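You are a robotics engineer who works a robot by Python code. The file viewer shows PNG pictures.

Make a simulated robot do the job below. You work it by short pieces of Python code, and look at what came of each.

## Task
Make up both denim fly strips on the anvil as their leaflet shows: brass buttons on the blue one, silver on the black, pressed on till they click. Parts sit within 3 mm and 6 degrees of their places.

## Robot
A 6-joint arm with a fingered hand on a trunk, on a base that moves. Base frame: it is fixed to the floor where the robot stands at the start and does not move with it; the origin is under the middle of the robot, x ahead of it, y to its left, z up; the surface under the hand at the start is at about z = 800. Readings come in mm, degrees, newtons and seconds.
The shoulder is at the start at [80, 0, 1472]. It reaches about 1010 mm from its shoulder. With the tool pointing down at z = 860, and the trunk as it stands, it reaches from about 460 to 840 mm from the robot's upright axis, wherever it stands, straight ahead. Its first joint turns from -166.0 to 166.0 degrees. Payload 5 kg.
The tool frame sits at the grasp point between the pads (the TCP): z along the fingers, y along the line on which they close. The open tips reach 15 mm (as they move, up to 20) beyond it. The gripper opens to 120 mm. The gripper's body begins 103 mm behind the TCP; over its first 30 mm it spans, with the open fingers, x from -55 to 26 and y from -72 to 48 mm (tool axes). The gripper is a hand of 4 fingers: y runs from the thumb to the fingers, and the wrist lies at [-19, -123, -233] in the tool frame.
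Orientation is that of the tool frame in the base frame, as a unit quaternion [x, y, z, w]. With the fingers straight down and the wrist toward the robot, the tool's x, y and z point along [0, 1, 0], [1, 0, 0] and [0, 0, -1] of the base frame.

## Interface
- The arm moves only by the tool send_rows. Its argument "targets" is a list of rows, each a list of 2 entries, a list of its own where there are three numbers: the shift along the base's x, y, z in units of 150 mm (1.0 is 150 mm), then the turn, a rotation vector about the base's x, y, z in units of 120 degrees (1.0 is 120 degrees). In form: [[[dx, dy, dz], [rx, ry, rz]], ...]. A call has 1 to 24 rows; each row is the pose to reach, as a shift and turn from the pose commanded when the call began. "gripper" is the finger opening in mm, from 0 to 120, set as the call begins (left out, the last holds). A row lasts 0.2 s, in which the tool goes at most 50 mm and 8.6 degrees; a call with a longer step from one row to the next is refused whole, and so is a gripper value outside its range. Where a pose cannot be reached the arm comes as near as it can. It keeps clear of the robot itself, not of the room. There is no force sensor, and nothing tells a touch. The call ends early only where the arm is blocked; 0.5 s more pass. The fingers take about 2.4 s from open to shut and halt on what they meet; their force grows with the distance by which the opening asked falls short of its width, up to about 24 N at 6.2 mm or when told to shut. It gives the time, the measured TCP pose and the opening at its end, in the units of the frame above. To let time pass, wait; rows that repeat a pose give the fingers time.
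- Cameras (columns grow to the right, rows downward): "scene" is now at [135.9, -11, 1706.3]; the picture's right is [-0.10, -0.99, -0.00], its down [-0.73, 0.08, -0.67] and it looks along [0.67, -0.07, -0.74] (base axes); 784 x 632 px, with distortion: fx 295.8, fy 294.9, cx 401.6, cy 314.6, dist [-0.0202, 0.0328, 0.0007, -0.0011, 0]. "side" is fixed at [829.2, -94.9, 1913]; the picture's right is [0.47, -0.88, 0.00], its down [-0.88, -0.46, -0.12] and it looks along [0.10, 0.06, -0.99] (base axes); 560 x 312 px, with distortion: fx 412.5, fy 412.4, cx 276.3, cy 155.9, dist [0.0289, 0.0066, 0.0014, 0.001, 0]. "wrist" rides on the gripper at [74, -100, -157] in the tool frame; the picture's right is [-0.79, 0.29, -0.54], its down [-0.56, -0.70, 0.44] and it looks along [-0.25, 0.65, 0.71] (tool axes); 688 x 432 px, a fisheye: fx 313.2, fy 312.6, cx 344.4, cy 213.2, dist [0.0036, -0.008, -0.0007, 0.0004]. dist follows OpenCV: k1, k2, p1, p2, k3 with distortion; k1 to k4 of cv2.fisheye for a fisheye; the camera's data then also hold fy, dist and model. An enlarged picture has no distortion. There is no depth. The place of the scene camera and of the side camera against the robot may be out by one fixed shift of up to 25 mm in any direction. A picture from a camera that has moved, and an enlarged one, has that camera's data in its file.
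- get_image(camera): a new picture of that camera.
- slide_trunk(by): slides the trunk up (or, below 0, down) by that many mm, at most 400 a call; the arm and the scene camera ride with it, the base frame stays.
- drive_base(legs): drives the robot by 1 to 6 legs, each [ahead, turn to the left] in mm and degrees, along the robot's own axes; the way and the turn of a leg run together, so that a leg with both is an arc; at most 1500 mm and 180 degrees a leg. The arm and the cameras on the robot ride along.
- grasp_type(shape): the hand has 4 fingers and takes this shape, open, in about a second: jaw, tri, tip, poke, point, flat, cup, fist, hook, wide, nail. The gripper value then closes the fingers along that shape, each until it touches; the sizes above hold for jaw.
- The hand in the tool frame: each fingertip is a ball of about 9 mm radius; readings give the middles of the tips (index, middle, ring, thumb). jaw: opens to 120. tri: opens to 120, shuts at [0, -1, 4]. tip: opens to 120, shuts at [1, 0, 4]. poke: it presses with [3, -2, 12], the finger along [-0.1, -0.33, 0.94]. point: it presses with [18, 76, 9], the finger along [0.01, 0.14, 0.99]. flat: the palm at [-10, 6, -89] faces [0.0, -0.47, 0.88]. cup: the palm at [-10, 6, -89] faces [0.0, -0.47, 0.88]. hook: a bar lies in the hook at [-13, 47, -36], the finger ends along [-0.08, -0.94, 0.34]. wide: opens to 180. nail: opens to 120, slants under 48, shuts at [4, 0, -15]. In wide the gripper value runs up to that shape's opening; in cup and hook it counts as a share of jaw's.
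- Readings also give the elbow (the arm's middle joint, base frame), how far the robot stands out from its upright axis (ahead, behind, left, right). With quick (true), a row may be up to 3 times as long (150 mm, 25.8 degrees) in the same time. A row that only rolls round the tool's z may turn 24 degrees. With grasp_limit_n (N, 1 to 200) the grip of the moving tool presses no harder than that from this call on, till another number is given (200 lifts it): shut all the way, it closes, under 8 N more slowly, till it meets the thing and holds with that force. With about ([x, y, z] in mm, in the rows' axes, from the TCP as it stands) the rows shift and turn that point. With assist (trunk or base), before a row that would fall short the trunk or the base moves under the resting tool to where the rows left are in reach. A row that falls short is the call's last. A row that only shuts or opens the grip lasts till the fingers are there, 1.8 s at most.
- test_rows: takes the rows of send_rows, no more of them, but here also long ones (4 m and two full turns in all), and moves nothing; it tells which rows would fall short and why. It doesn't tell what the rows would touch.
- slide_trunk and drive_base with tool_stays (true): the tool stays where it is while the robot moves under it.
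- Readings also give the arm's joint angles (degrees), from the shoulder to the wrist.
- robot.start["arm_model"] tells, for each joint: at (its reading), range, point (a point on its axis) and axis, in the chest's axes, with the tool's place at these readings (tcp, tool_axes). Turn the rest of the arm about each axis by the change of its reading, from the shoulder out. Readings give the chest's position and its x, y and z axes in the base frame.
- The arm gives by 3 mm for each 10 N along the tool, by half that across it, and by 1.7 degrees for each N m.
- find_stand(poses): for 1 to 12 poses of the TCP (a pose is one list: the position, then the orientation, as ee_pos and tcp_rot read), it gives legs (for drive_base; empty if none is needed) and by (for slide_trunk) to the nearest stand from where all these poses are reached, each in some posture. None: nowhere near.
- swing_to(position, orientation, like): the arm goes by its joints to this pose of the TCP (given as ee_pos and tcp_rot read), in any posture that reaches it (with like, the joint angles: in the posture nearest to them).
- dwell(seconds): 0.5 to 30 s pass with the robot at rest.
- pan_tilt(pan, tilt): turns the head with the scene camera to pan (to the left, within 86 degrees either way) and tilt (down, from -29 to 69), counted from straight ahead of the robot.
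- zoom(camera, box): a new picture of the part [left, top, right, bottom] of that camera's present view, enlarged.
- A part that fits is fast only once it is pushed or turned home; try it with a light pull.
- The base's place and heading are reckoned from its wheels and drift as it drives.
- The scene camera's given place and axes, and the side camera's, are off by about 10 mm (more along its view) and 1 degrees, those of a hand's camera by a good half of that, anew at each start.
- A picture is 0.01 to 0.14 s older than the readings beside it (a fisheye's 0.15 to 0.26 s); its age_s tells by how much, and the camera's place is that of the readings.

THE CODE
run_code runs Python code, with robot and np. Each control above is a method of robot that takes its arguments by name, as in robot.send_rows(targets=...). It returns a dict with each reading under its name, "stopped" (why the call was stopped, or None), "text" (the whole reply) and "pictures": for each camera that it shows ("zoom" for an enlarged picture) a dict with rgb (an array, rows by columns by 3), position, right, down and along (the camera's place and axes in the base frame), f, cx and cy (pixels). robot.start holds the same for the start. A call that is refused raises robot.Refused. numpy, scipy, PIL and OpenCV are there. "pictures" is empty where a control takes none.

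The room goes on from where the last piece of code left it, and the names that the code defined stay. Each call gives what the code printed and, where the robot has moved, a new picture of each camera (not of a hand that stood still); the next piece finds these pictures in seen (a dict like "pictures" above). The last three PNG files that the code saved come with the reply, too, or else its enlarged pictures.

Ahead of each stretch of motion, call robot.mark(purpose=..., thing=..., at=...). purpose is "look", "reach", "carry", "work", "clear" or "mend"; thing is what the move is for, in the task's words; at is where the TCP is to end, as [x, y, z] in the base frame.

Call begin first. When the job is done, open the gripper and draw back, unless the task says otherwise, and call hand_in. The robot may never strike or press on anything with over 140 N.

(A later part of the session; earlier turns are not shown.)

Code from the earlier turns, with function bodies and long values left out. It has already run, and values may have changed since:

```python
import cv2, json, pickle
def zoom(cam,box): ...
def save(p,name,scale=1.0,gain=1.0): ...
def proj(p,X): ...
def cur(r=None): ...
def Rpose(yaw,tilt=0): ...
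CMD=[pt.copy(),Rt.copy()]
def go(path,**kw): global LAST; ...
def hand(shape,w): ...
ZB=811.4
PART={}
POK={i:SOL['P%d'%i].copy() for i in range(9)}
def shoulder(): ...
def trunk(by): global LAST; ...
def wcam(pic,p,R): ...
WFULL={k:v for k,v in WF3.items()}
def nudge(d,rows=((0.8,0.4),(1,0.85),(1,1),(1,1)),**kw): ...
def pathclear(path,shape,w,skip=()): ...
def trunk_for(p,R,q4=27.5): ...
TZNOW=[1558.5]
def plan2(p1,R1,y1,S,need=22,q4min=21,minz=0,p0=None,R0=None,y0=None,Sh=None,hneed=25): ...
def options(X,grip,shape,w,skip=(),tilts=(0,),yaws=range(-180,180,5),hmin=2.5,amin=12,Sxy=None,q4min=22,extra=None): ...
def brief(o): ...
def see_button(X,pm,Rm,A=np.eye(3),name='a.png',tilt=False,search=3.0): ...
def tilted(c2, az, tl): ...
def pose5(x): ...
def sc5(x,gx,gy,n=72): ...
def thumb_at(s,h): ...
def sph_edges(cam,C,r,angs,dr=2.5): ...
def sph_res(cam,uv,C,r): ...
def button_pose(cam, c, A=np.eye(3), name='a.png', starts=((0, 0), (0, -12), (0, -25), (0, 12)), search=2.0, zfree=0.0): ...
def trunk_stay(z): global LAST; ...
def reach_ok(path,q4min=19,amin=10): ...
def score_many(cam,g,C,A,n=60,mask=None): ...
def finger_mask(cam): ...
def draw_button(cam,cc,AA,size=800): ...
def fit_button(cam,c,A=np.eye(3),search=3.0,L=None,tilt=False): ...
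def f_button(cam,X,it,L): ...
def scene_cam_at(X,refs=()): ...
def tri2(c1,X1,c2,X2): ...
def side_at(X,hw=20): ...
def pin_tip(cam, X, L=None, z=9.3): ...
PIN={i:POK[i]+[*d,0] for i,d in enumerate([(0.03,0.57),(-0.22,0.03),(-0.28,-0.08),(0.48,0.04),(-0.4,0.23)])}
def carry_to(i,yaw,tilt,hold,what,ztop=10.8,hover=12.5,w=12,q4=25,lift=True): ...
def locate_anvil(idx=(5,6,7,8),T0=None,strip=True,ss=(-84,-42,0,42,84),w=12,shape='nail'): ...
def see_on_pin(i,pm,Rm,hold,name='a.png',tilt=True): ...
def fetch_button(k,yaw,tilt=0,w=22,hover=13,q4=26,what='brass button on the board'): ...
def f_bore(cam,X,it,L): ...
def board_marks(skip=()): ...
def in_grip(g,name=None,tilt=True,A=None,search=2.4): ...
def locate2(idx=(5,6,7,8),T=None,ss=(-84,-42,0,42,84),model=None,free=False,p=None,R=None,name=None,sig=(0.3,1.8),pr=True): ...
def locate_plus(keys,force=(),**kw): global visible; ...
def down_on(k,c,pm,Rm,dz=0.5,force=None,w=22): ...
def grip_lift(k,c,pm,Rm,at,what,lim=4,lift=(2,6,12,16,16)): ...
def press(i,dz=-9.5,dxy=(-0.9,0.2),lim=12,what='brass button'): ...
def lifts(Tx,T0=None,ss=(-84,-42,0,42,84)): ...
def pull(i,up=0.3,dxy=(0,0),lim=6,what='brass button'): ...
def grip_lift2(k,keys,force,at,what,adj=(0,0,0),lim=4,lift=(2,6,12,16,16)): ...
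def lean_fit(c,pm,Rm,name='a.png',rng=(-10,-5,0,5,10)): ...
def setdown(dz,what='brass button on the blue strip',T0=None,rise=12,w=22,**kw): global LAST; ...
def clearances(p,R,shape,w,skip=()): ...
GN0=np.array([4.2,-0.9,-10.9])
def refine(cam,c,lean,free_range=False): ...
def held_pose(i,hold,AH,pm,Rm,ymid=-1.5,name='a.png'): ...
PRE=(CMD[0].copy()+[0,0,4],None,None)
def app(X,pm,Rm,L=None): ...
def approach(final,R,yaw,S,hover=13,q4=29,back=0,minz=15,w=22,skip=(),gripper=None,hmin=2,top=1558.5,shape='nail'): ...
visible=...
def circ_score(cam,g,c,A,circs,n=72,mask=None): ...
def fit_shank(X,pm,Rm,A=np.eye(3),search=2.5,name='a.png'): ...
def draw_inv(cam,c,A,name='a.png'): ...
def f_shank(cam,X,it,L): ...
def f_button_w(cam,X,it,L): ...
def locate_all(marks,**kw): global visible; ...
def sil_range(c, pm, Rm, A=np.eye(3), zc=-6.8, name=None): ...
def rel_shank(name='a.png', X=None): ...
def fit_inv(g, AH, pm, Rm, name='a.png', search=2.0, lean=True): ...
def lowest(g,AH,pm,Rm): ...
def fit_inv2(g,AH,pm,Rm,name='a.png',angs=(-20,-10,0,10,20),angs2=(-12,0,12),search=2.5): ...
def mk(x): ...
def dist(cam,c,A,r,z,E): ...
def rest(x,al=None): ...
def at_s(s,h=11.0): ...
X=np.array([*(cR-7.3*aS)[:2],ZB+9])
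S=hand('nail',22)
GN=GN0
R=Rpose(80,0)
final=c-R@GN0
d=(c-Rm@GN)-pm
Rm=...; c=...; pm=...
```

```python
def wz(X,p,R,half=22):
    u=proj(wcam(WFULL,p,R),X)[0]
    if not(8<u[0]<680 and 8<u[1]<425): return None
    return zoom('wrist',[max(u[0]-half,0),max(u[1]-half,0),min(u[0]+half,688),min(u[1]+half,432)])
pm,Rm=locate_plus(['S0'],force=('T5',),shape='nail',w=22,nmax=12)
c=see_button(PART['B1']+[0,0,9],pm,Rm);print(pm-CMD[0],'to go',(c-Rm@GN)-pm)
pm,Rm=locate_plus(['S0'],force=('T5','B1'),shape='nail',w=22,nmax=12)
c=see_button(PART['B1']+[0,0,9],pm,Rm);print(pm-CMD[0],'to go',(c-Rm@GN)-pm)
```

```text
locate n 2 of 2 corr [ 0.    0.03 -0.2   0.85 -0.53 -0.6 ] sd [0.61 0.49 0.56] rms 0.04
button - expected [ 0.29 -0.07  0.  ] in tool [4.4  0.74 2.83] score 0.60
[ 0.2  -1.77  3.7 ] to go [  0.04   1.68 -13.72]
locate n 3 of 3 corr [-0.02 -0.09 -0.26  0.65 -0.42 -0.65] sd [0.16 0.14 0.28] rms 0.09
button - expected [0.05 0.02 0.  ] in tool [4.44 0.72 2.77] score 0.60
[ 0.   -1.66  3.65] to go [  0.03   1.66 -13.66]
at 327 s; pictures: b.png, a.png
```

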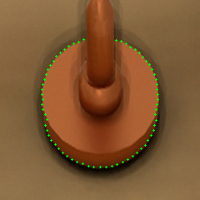

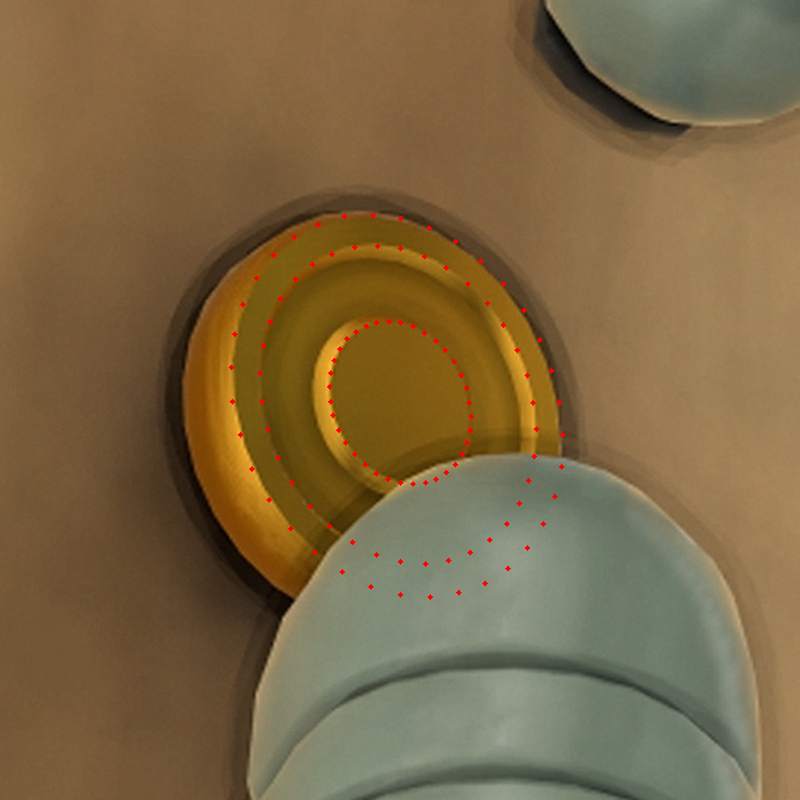

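```python
def settle(k,keys,force,c,pm,Rm,left=4.0,w=22):
    d=(c-Rm@GN)-pm;path=[(CMD[0]+np.array([d[0]*a,d[1]*a,(d[2]+left)*b]),CMD[1]) for a,b in ((0.8,0.35),(1,0.75),(1,1),(1,1))];assert reach_ok(path);go(path)
    pm,Rm=locate_plus(keys,force=force,shape='nail',w=w,nmax=12);c=see_button(PART[k]+[0,0,9],pm,Rm);d=(c-Rm@GN)-pm;g=d@Rm;print('to go',d,'in tool',g)
    if abs(g[0])>1.1 or abs(g[1])>1.8 or not -7<d[2]<-0.3: print('STOP');return None,pm,Rm
    dz=round(float(d[2]),1);trunk(dz);TZNOW[0]+=dz
    pm,Rm=locate_plus(keys,force=force,shape='nail',w=w,nmax=12);c=see_button(PART[k]+[0,0,9],pm,Rm);print('to go',(c-Rm@GN)-pm)
    return c,pm,Rm
c,pm,Rm=settle('B1',['S0'],('T5','B1'),c,pm,Rm)
if c is not None:
    g=(c-pm)@Rm
    if abs(g[0]-4.2)<1.1 and abs(g[1]+0.9)<1.8 and -11.6<g[2]<-10.4: hold=grip_lift('B1',c,pm,Rm,PIN[1],'brass button onto its tack')
```

```text
reach: arm 35 q4 36..39 True
t 328.3 pos [ 878.1 -233.3  813.5] err [-0.27 -1.1   3.66] rot err [ 0.13  0.22 -0.44] width 21.5 stopped None chest z 1557.8 q [35.6, 28.6, 0.0, 37.6, 35.6, -81.1, -117.6]
  tips [3.9, 20.4, -13.1] [3.4, -22.0, -15.8]
locate n 3 of 3 corr [-0.03 -0.03  0.06 -0.24  0.63 -0.3 ] sd [0.17 0.14 0.26] rms 0.03
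button - expected [0.01 0.01 0.  ] in tool [ 3.52 -1.99 -7.19] score 0.59
to go [ 0.46 -1.19 -3.72] in tool [-0.68 -1.09  3.71]
trunk -3.7 pos [878.7, -233.1, 809.7] err [ 0.33 -0.9   3.56] chest z 1554.4 q [35.6, 28.5, 0.0, 37.7, 35.6, -81.2, -117.5] None
locate n 3 of 3 corr [-0.1  -0.04 -0.01 -0.26 -0.5   0.01] sd [0.17 0.14 0.26] rms 0.03
button - expected [-0.02 -0.06  0.  ] in tool [  4.29  -1.27 -10.67] score 0.72
to go [-0.15 -0.35 -0.23]
t 330.3 pos [ 878.6 -233.1  810.1] err [ 0.23 -0.9   3.96] rot err [ 0.13  0.22 -0.55] width 10.9 stopped None chest z 1554.0 q [35.6, 28.6, 0.0, 37.7, 35.6, -81.1, -117.5]
  tips [5.1, 13.5, -14.4] [3.3, -19.1, -16.0]
  free lean: shift [ 0.   -0.01] axis leans to x 0.6 y -0.3 deg score 0.55 -> 0.56
  t 330.3 in grip [  3.82  -2.12 -10.67] score 0.55
t 331.5 pos [ 878.7 -231.9  826.6] err [0.33 0.3  4.46] rot err [ 0.13  0.22 -0.55] width 10.7 stopped None chest z 1554.0 q [35.5, 26.5, 0.0, 44.2, 35.3, -84.7, -114.8]
  tips [5.1, 13.5, -14.4] [3.3, -19.1, -16.0]
  free lean: shift [ 0.03 -0.  ] axis leans to x -0.5 y -1.5 deg score 0.49 -> 0.50
  t 331.5 in grip [  3.89  -2.32 -10.67] score 0.49
hold [  3.73  -2.12 -10.35] g1 [  3.82  -2.12 -10.67] g2 [  3.89  -2.32 -10.67]
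at 331 s; pictures: scene, wrist, side, b.png, a.png
```

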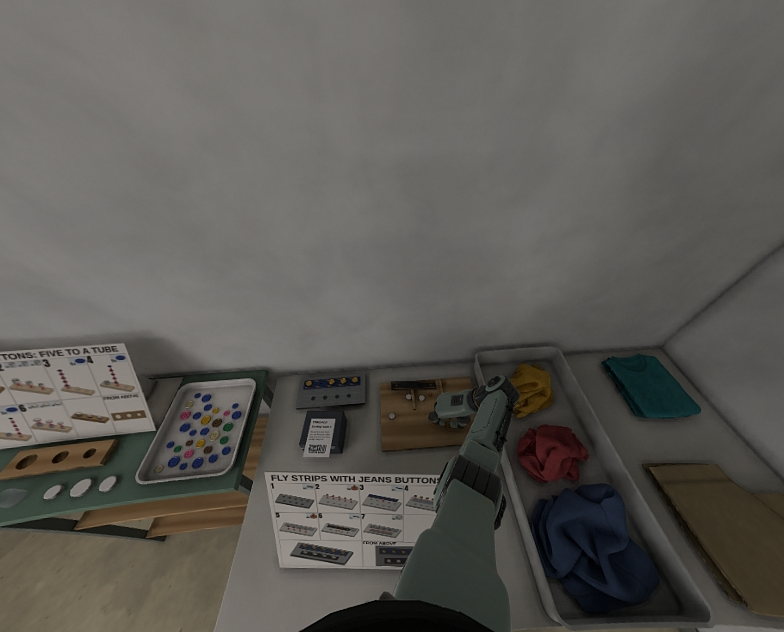

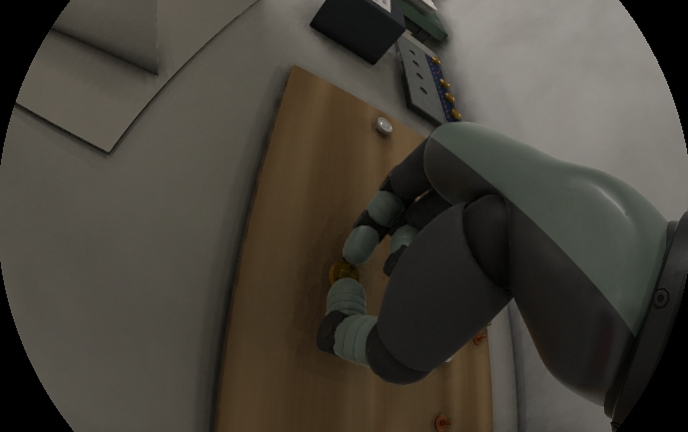

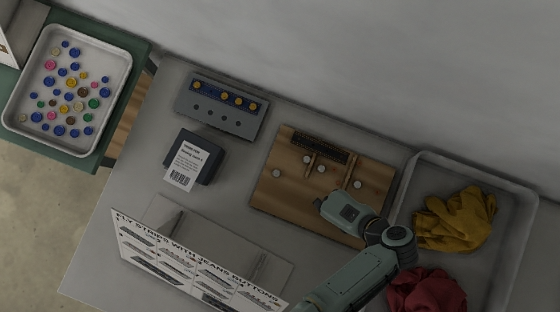

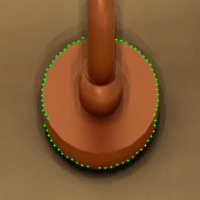

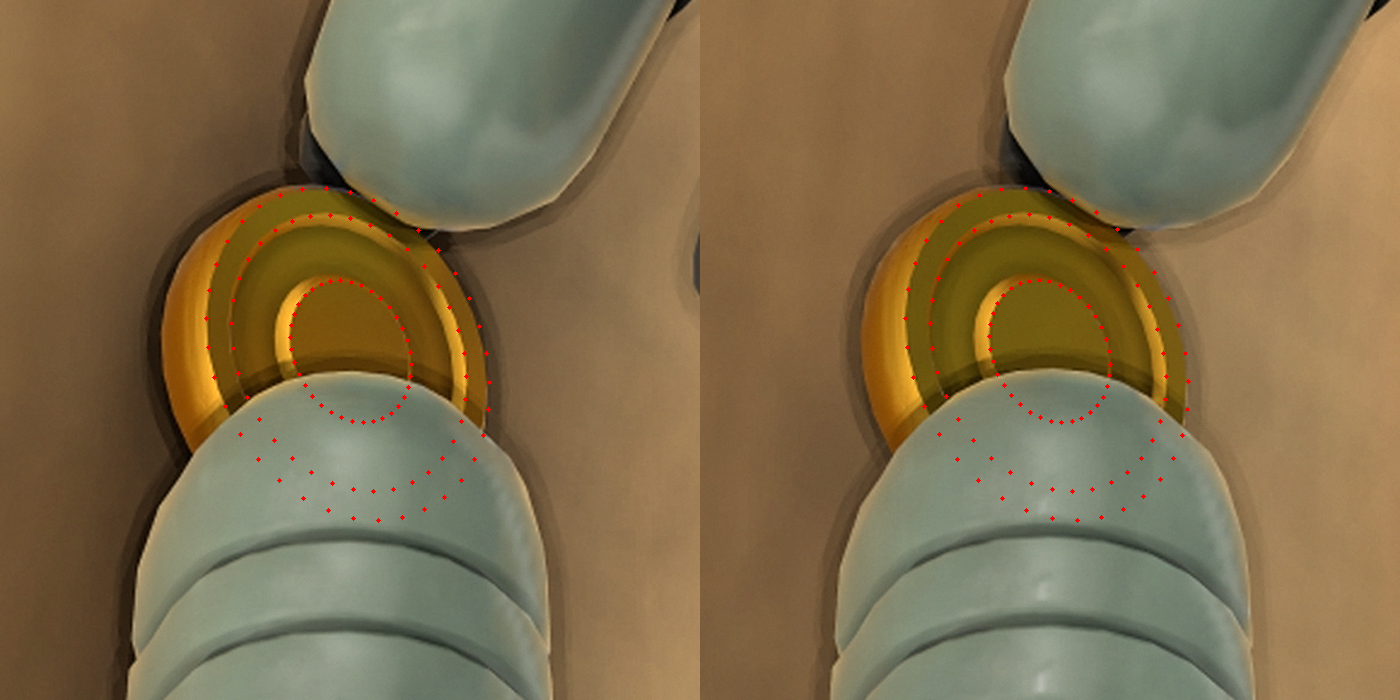

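```python
ga,La=in_grip(hold)
go([(CMD[0]+[0,0,d],CMD[1]) for d in (3,8,14,18,18)])
gb,Lb=in_grip(hold);print(gb-ga)
PART.pop('B1')
R1=Rpose(-33,0);final=PIN[1]+[0,0,11.2]-R1@hold;S=np.vstack([hand('nail',11),[[*(hold+[0,0,2]),10]]])
if np.abs(gb-ga).max()<0.12:
    robot.mark(purpose='carry',thing='brass button onto its tack',at=final.tolist())
    approach(final,R1,-33,S,hover=8.5,q4=30,back=0.8,w=11,minz=15)
    pm,Rm,Tx=locate2()
    c=see_on_pin(1,pm,Rm,hold)
```

```text
free lean: shift [ 0.02 -0.06] axis leans to x -0.4 y -1.9 deg score 0.49 -> 0.50
  t 331.5 in grip [  3.77  -2.03 -10.35] score 0.49
t 332.5 pos [ 877.8 -231.7  842. ] err [-0.57  0.5   1.86] rot err [ 0.13  0.22 -0.44] width 10.7 stopped None chest z 1553.9 q [35.6, 24.7, 0.0, 50.4, 35.1, -88.3, -112.4]
  tips [5.1, 13.5, -14.4] [3.3, -19.1, -16.0]
  free lean: shift [-0.   -0.05] axis leans to x -0.2 y -0.1 deg score 0.52 -> 0.54
  t 332.5 in grip [  3.77  -2.05 -10.35] score 0.52
[ 0.01 -0.02  0.  ]
plan (dx,dz,dyaw,pw) (0, 15, 45, 1) short by 0 arm 18 hand 20 q4 30 q6 90
rows 20 arm 19 q4 30 (19, 'wall', 9.6) hover arm (array(25.47), np.float64(30.000000000000018)) drop 91.28476942243105 final wall 9 P2 13 P0 15
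trunk 3.7 pos [878.4, -231.9, 846.6] err [0.03 0.3  2.76] chest z 1558.2 q [35.6, 24.7, 0.0, 50.4, 35.1, -88.3, -112.4] None
(20, 18.2, [184, 171, 155, 138, 120, 102, 88, 77, 68, 62, 57, 47, 37, 30, 23, 18, 14, 11, 10, 10], 73)
t 337.6 pos [1015.5  214.3  918.5] err [0.74 0.22 2.63] rot err [-0.04 -0.41 -0.38] width 11.1 stopped None chest z 1558.2 q [-30.0, 42.4, 0.0, 31.3, -39.1, -65.7, 85.4]
  tips [5.1, 13.5, -14.4] [3.7, -19.0, -16.5]
trunk -91.3 pos [1014.7, 214.2, 828.9] err [-0.06  0.12  4.33] chest z 1465.6 q [-30.0, 42.1, 0.0, 32.1, -38.9, -66.1, 85.0] None
rims [5, 6] dashes [36, 23, 15] corr [ 0.03  0.1  -0.07  1.28 -0.82 -0.33] sd [0.09 0.23 0.14] strip change [-0.    0.   -0.05  0.61  0.4  -0.  ] med 0.11
  free lean: shift [ 0.05 -0.06] axis leans to x 0.9 y -0.2 deg score 0.52 -> 0.54
button top - pin base [ 0.48 -0.64 23.68] in tool [  3.91  -2.13 -10.35] score 0.52 | pose - cmd [ 1.22 -0.7   4.  ]
at 339 s; pictures: scene, wrist, side, a.png
```

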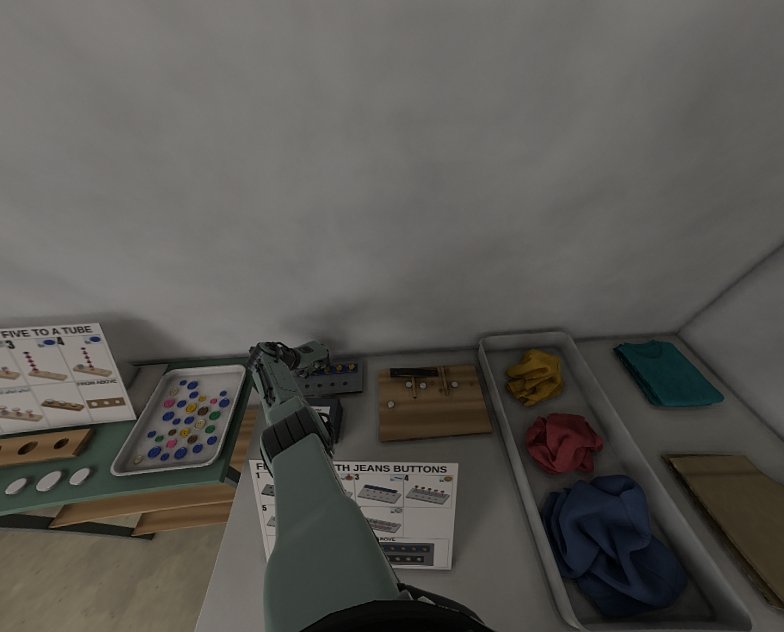

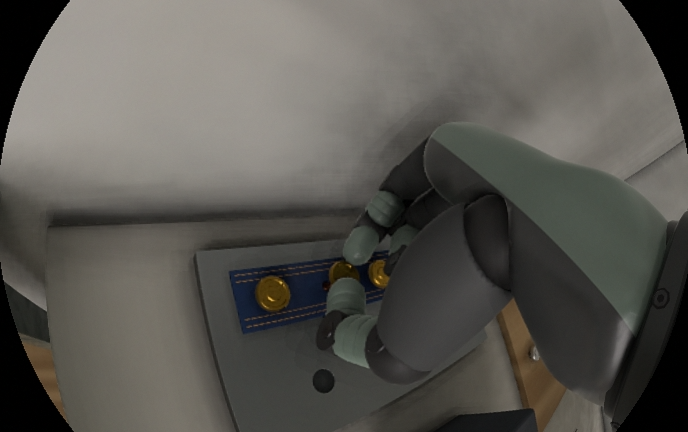

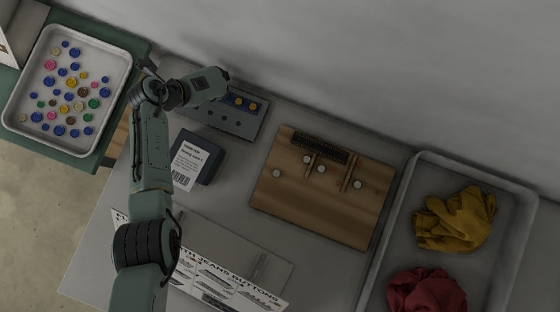

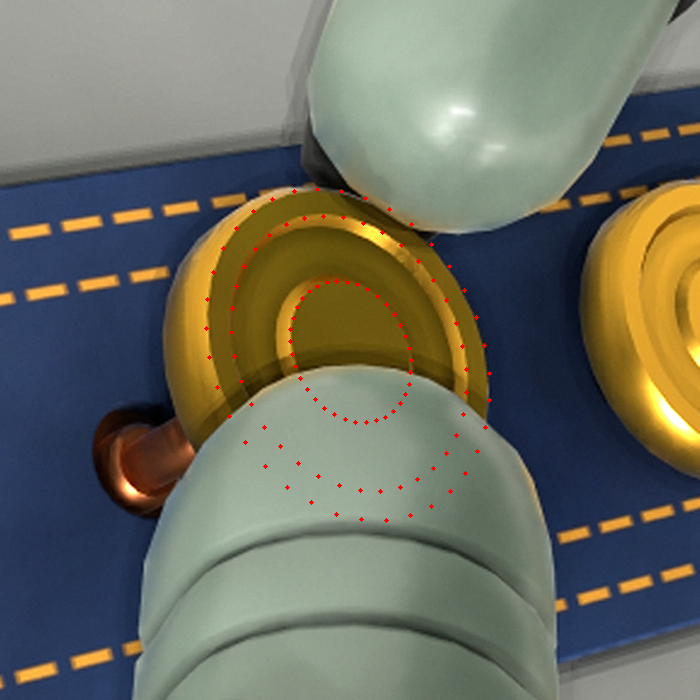

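```python
T_BLUE=(Tx[0].copy(),Tx[1].copy())
def pin_overlay(i,pm,Rm,name='b.png'):
    cam=wcam(wz(PIN[i]+[0,0,3],pm,Rm,14),pm,Rm);im=np.clip(cam['rgb']*2.0,0,255).astype(np.uint8).copy();th=np.radians(np.arange(0,360,15))
    for r,z in ((2.3,2.0),(1.5,3.5),(1.5,6)):
        for u in proj(cam,PIN[i]+np.c_[r*np.cos(th),r*np.sin(th),z+0*th]): cv2.circle(im,(int(u[0]),int(u[1])),2,(0,255,0),-1)
    save(im,name,0.9)
pin_overlay(1,pm,Rm)
def tr(dz):
    dz=round(float(dz),1);trunk(dz);TZNOW[0]+=dz
def onto_pin(i,c,hold,T=None,tol=1.3,**kw):
    tr(19.2-(c-PIN[i])[2]);pm,Rm,Tx=locate2(T=T,**kw);c=see_on_pin(i,pm,Rm,hold)
    if np.hypot(*(c-PIN[i])[:2])>tol: print('OFF');return None,pm,Rm
    tr(12.4-(c-PIN[i])[2]);pm,Rm,Tx=locate2(T=T,**kw);c=see_on_pin(i,pm,Rm,hold);return c,pm,Rm
c2,pm,Rm=onto_pin(1,c,hold)
```

```text
trunk -4.5 pos [1016.4, 213.9, 823.4] err [ 1.64 -0.18  3.33] chest z 1463.1 q [-30.0, 42.3, 0.0, 31.7, -39.0, -65.9, 85.1] None
rims [5, 6] dashes [17, 6, 1] corr [ 4.66  3.91  1.18 -0.32  0.63 -2.44] sd [0.17 0.38 0.5 ] strip change [ 0.    0.   -0.06 -0.18 -1.01  0.  ] med 0.81
  free lean: shift [ 0.15 -0.15] axis leans to x 9.1 y 4.6 deg score 0.40 -> 0.50
button top - pin base [ 1.4   0.56 16.35] in tool [  4.75  -2.44 -10.29] score 0.40 | pose - cmd [1.31 0.46 0.89]
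OFF
at 340 s; pictures: scene, wrist, side, b.png, a.png
```

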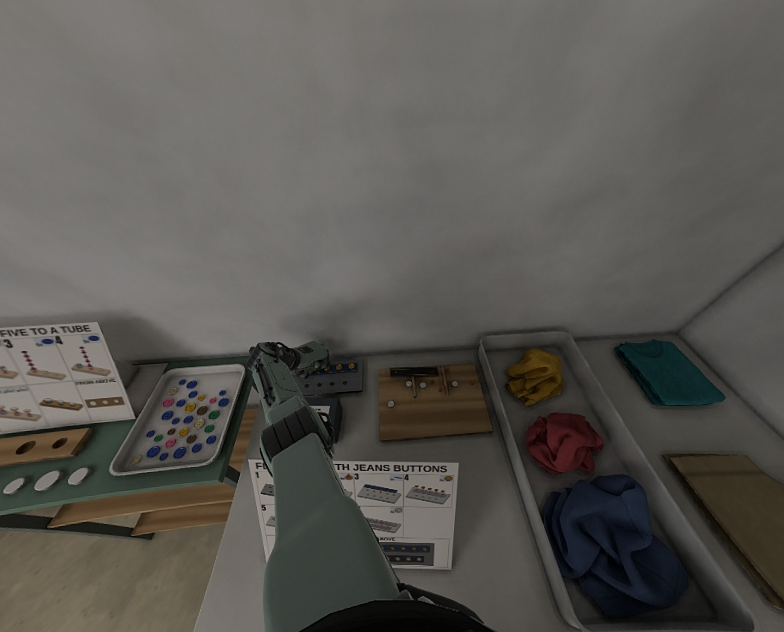

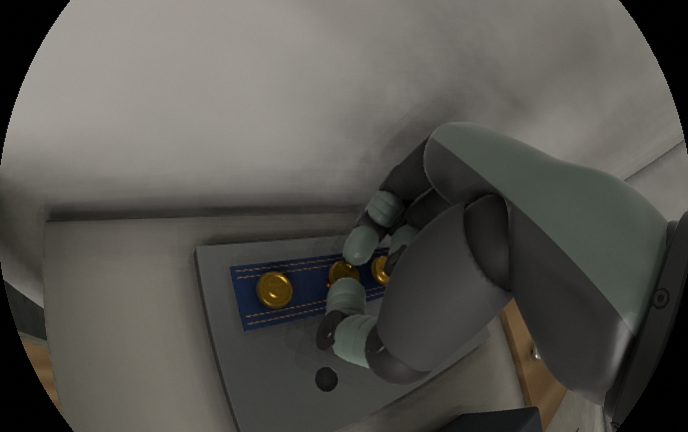

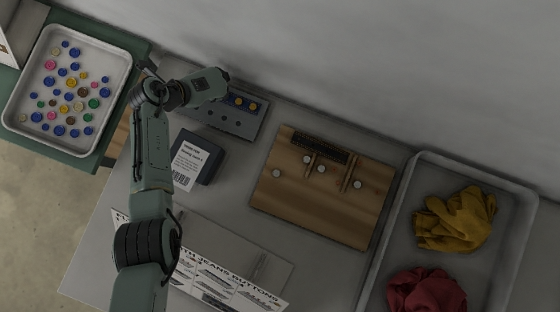

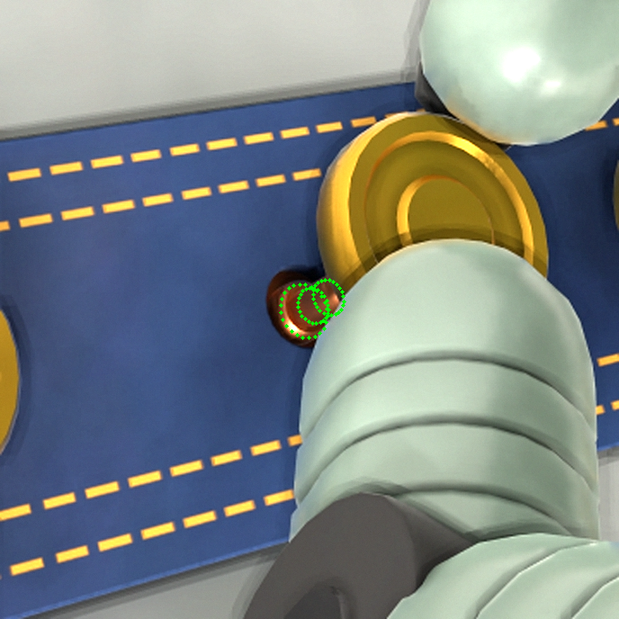

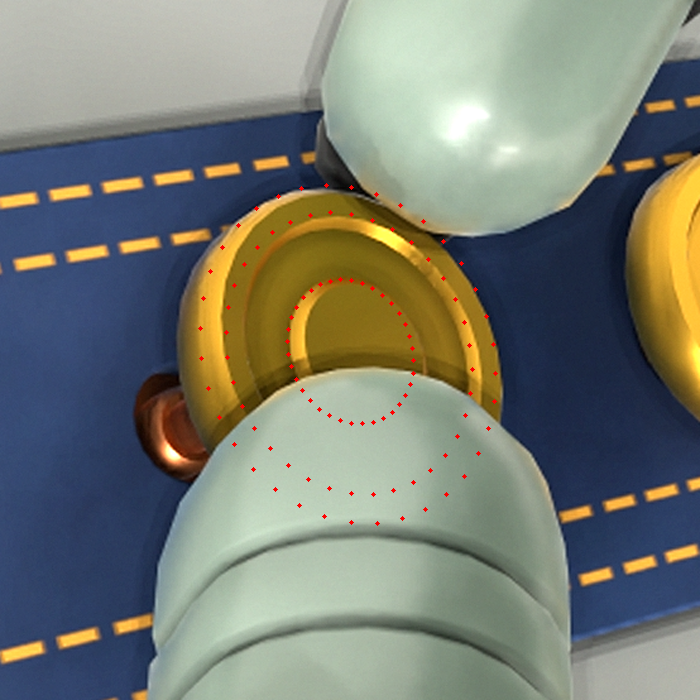

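```python
def vis_idx(idx=(5,6,7,8),w=12):
    p,R=cur();S=hand('nail',w);return [i for i in idx if visible(POK[i],p,R,S,rad=4)]
print(vis_idx())
pm,Rm,Tx=locate2(idx=(5,),p=CMD[0]+[1.2,-0.7,4.0],R=cur()[1],name='b.png')
c=see_on_pin(1,pm,Rm,hold)
```

```text
[5]
rims [5] dashes [36, 23, 14] corr [-0.02  0.13  0.06 -1.06 -0.48  0.07] sd [0.09 0.23 0.14] strip change [-0.    0.   -0.03 -0.01  0.06 -0.  ] med 0.09
  free lean: shift [ 0.07 -0.03] axis leans to x 1.6 y -0.2 deg score 0.53 -> 0.54
button top - pin base [-0.57 -1.14 19.25] in tool [  3.88  -2.1  -10.35] score 0.53 | pose - cmd [ 0.14 -1.18  4.07]
at 340 s; pictures: b.png, a.png
```

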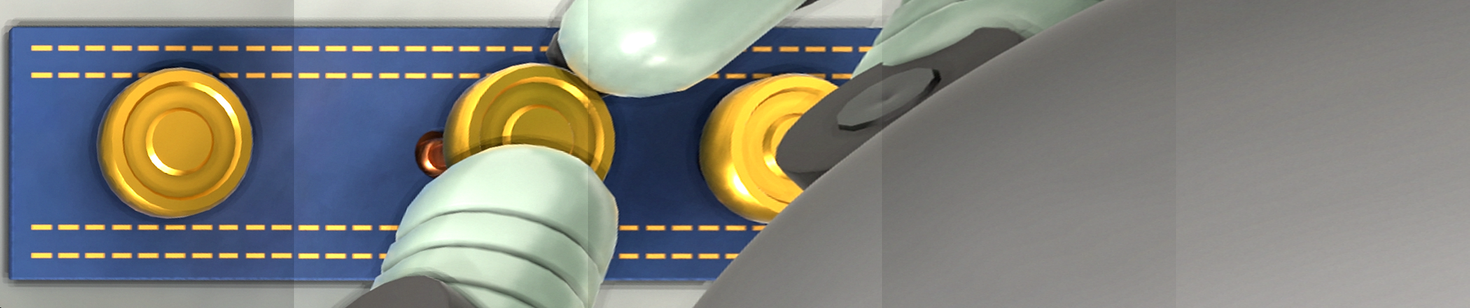

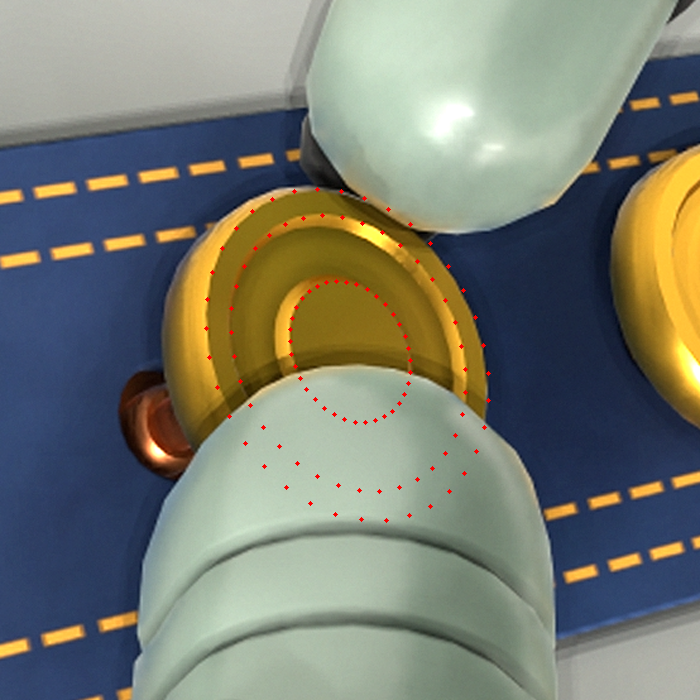

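```python
def loc(off,T=None,free=False,w=12,**kw):
    return locate2(idx=vis_idx(w=w),p=CMD[0]+np.array(off,float),R=cur()[1],T=T,free=free,**kw)
off=pm-CMD[0]
nudge([0.5,1.2,-2.6],rows=((0.8,0),(1,0.15),(1,0.7),(1,1),(1,1)))
pm,Rm,Tx=loc(off);c=see_on_pin(1,pm,Rm,hold);off=pm-CMD[0]
if np.hypot(*(c-PIN[1])[:2])<1.3 and off[2]<5:
    tr(12.4-(c-PIN[1])[2]);pm,Rm,Tx=loc(off);c=see_on_pin(1,pm,Rm,hold)
```

```text
t 341.0 pos [1015.7  215.5  822. ] err [0.44 0.22 4.53] rot err [-0.09 -0.31 -0.38] width 11.1 stopped None chest z 1463.3 q [-30.0, 43.2, 0.0, 29.6, -39.3, -64.9, 86.0]
  tips [5.1, 13.5, -14.4] [3.7, -19.0, -16.5]
rims [5] dashes [36, 19, 15] corr [-0.09  0.12  0.03  0.6   0.07  0.48] sd [0.08 0.23 0.14] strip change [-0.    0.   -0.02  0.02  0.08 -0.  ] med 0.12
  free lean: shift [ 0.01 -0.03] axis leans to x 1.1 y -0.8 deg score 0.51 -> 0.54
button top - pin base [ 0.58  0.12 17.12] in tool [  3.88  -2.06 -10.35] score 0.51 | pose - cmd [ 0.75 -1.11  4.55]
trunk -4.7 pos [1016.1, 214.9, 817.5] err [ 0.84 -0.38  4.73] chest z 1457.9 q [-30.0, 43.1, 0.0, 29.7, -39.3, -64.9, 85.9] None
rims [5] dashes [36, 19, 14] corr [-0.02  0.24 -0.01 -0.11  0.33  0.25] sd [0.08 0.23 0.14] strip change [ 0.    0.    0.01 -0.04  0.1  -0.  ] med 0.18
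  free lean: shift [ 0.03 -0.04] axis leans to x 0.8 y -1.1 deg score 0.48 -> 0.52
button top - pin base [ 0.53  0.4  12.68] in tool [  3.86  -2.01 -10.35] score 0.48 | pose - cmd [ 0.64 -0.77  4.8 ]
at 342 s; pictures: scene, wrist, side, a.png
```

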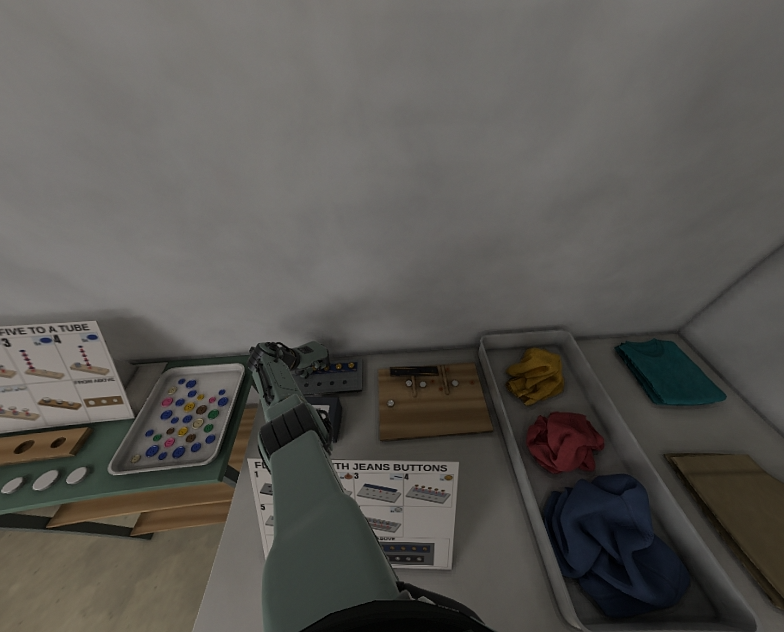

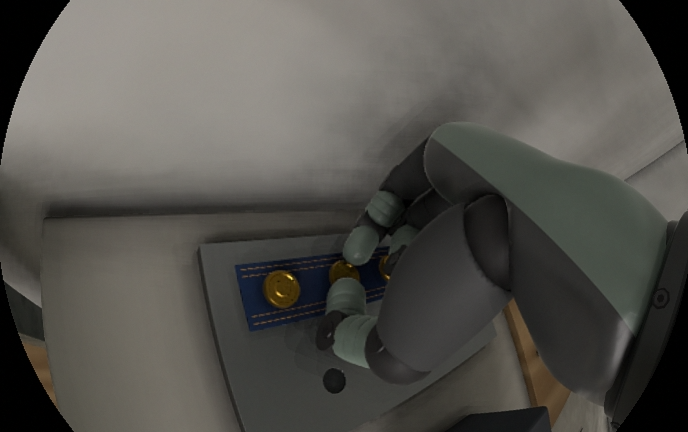

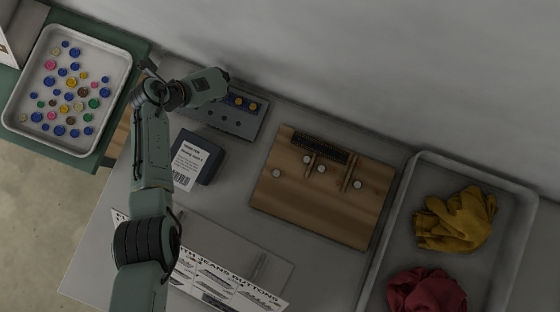

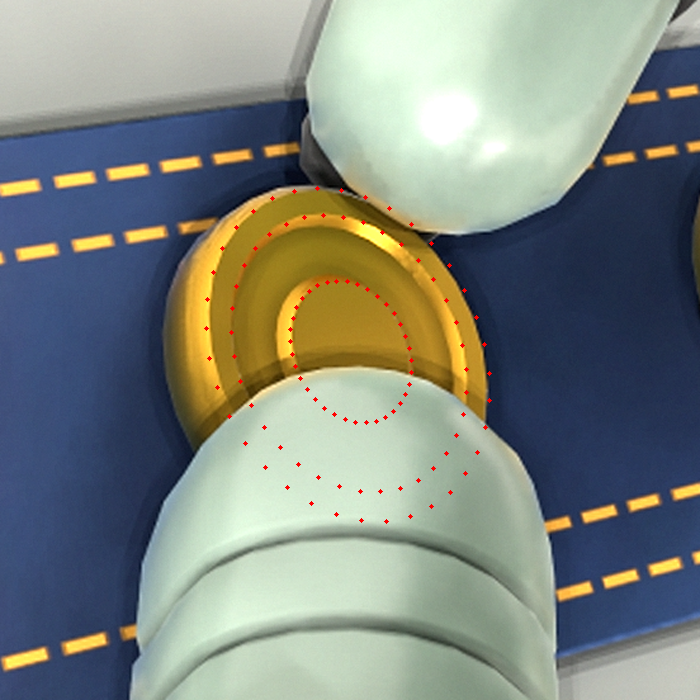

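```python
def press_pull(i,c,hold,pm,Rm,T=None,dz=-10.2,dxy=(-1.3,0),what='brass button',**kw):
    global PRE
    T0=T_BLUE if T is None else T;off=pm-CMD[0];PRE=(CMD[0].copy(),off,c.copy());e=(c-PIN[i])[:2]
    press(i,dz=dz,dxy=np.array(dxy)-0.6*e,what=what)
    p_,R_,Tx=loc(off+[1.3,0.3,-dz-2],T=T,**kw);c_=see_on_pin(i,p_,R_,hold,name='b.png');f=((p_-CMD[0])[2]-off[2])/0.3;print('press about %.0f N'%f)
    if f<17: print('WEAK');return False,p_,R_
    pull(i,up=-0.6,dxy=-0.7*e+(POK[i]-PIN[i])[:2]*0.7,what=what)
    p_,R_,Tx=loc(off,T=T,free=True,**kw);c_=see_on_pin(i,p_,R_,hold);l=lifts(Tx,T0);print('lifts',l);h=(c_-PIN[i])[2]
    if h<12.6:
        tr(13.0-h);p_,R_,Tx=loc(p_-CMD[0]+[0,0,13.0-h],T=T,free=True,**kw);c_=see_on_pin(i,p_,R_,hold);l=lifts(Tx,T0);print('lifts',l)
    return l,p_,R_
l,pm,Rm=press_pull(1,c,hold,pm,Rm)
```

```text
reach: arm 25 q4 20..26 True
t 343.5 pos [1016.6  216.4  815.5] err [ 2.95  1.36 12.93] rot err [ 0.27 -0.5  -0.28] width 14.4 stopped None chest z 1458.0 q [-29.9, 44.8, 0.0, 25.5, -39.9, -62.9, 87.7]
  tips [4.6, 13.5, -15.5] [3.3, -19.6, -18.2]
rims [5] dashes [36, 17, 13] corr [-0.05  0.13 -0.    0.52 -0.02 -0.35] sd [0.08 0.23 0.13] strip change [-0.    0.    0.02  0.04  0.09 -0.  ] med 0.13
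  free lean: shift [ 0.02 -0.02] axis leans to x 0.4 y 0.6 deg score 0.54 -> 0.54
button top - pin base [ 1.24 -0.58 10.35] in tool [  3.38  -1.01 -10.35] score 0.54 | pose - cmd [ 2.47 -0.5  12.65]
press about 26 N
t 344.9 pos [1014.8  216.3  816. ] err [-0.08  1.15  3.83] rot err [ 0.11 -0.2  -0.28] width 11.9 stopped None chest z 1457.8 q [-30.0, 43.1, 0.0, 29.6, -39.0, -64.9, 85.9]
  tips [4.9, 14.2, -14.5] [2.9, -18.0, -17.0]
rims [5] dashes [36, 18, 14] corr [ 0.01 -0.06 -0.01 -0.62  0.1  -0.59] sd [0.1  0.38 0.6 ] strip change [-0.03  0.31  0.06 -0.04  0.11  0.11] med 0.12
  free lean: shift [-0.07  0.07] axis leans to x -2.1 y -0.2 deg score 0.53 -> 0.54
button top - pin base [ 0.01 -0.02 11.5 ] in tool [  3.86  -1.39 -10.35] score 0.53 | pose - cmd [ 0.03 -0.67  4.21]
lifts [0.03, 0.07, 0.11, 0.15, 0.19]
trunk 1.5 pos [1013.9, 214.4, 816.3] err [-0.98 -0.75  2.63] chest z 1457.7 q [-30.0, 42.7, 0.0, 30.7, -38.8, -65.4, 85.4] None
rims [5] dashes [36, 19, 14] corr [ 0.03 -0.07  0.   -0.23 -0.66 -1.3 ] sd [0.1  0.39 0.62] strip change [-0.02  0.28  0.05 -0.03  0.06  0.15] med 0.12
  free lean: shift [ 0.04 -0.04] axis leans to x 0.1 y 0.3 deg score 0.50 -> 0.50
button top - pin base [-0.39 -0.46 11.7 ] in tool [  3.94  -1.65 -10.35] score 0.50 | pose - cmd [-0.2  -1.33  2.91]
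lifts [0.05, 0.1, 0.15, 0.21, 0.26]
at 346 s; pictures: scene, wrist, side, b.png, a.png
```

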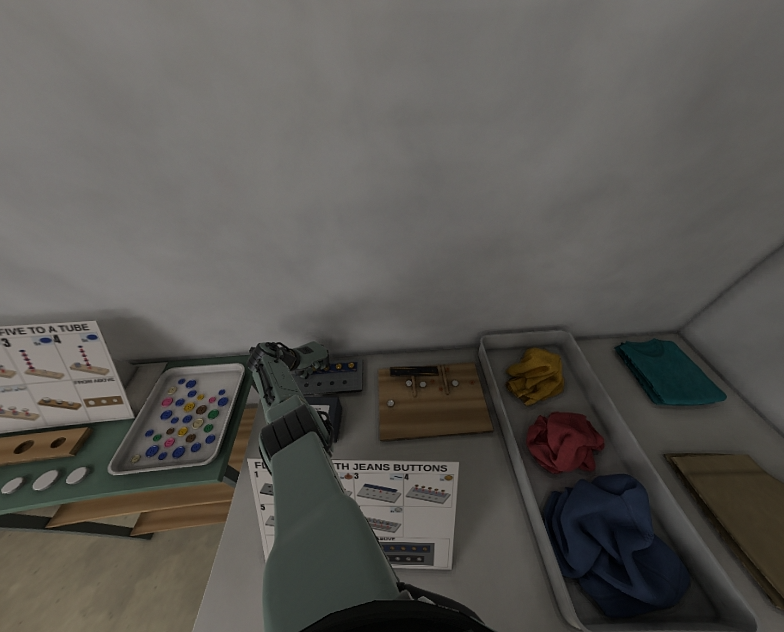

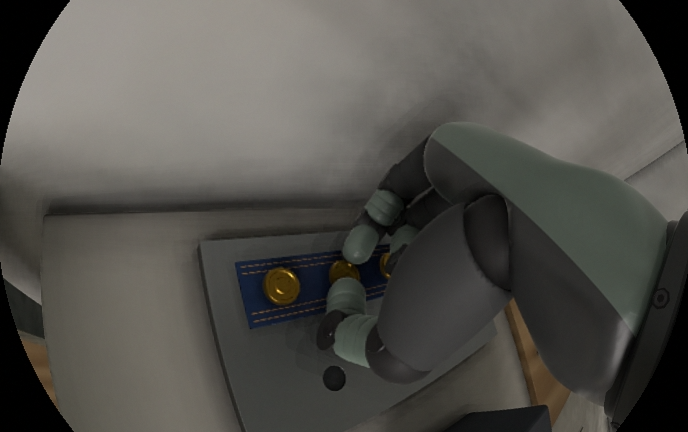

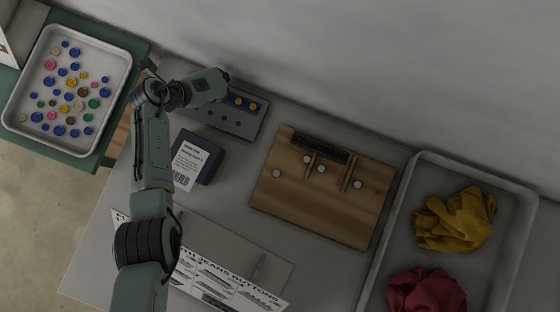

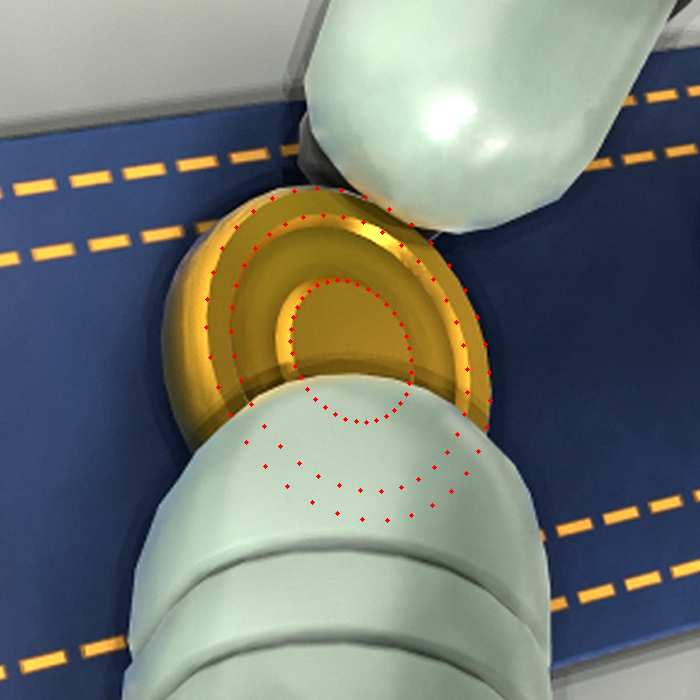

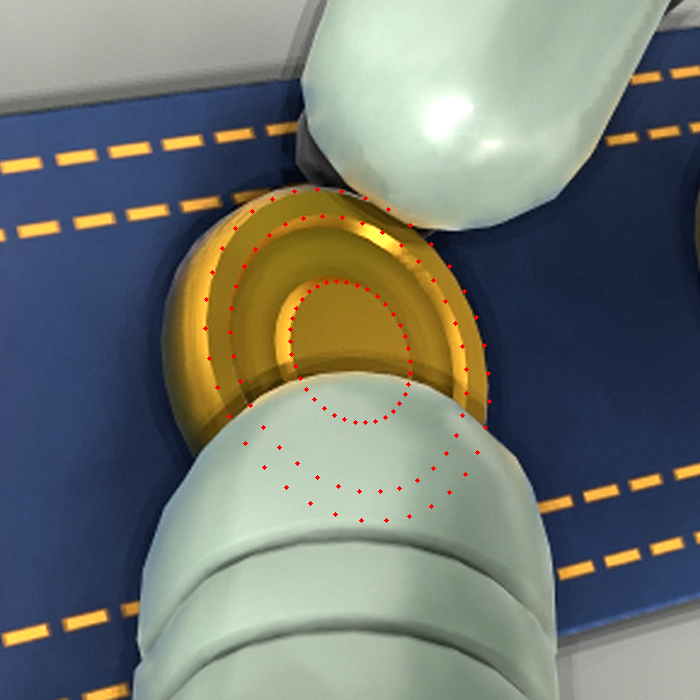

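```python
off=pm-CMD[0]
nudge([0.2,0.3,1.5],rows=((0.6,0.6),(1,1),(1,1),(1,1)))
pm,Rm,Tx=loc(off,free=True,name='b.png');c=see_on_pin(1,pm,Rm,hold);print(lifts(Tx))
```

```text
t 346.4 pos [1013.8  215.1  819.2] err [-1.28 -0.35  4.03] rot err [-0.05 -0.16 -0.28] width 11.6 stopped None chest z 1457.8 q [-30.0, 42.4, 0.0, 31.5, -38.7, -65.8, 85.1]
  tips [4.8, 13.3, -14.8] [3.3, -18.3, -16.0]
rims [5] dashes [35, 20, 16] corr [ 0.01 -0.01 -0.02 -0.55 -0.27  0.35] sd [0.1  0.38 0.59] strip change [-0.66  0.22  0.18  0.27 -0.03  1.15] med 0.15
  free lean: shift [-0.05 -0.03] axis leans to x -0.4 y 0.8 deg score 0.51 -> 0.53
button top - pin base [-0.81 -0.29 13.55] in tool [  4.    -1.78 -10.35] score 0.51 | pose - cmd [-0.75 -1.6   3.26]
[1.98, 1.56, 1.15, 0.73, 0.31]
at 346 s; pictures: scene, wrist, side, b.png, a.png
```

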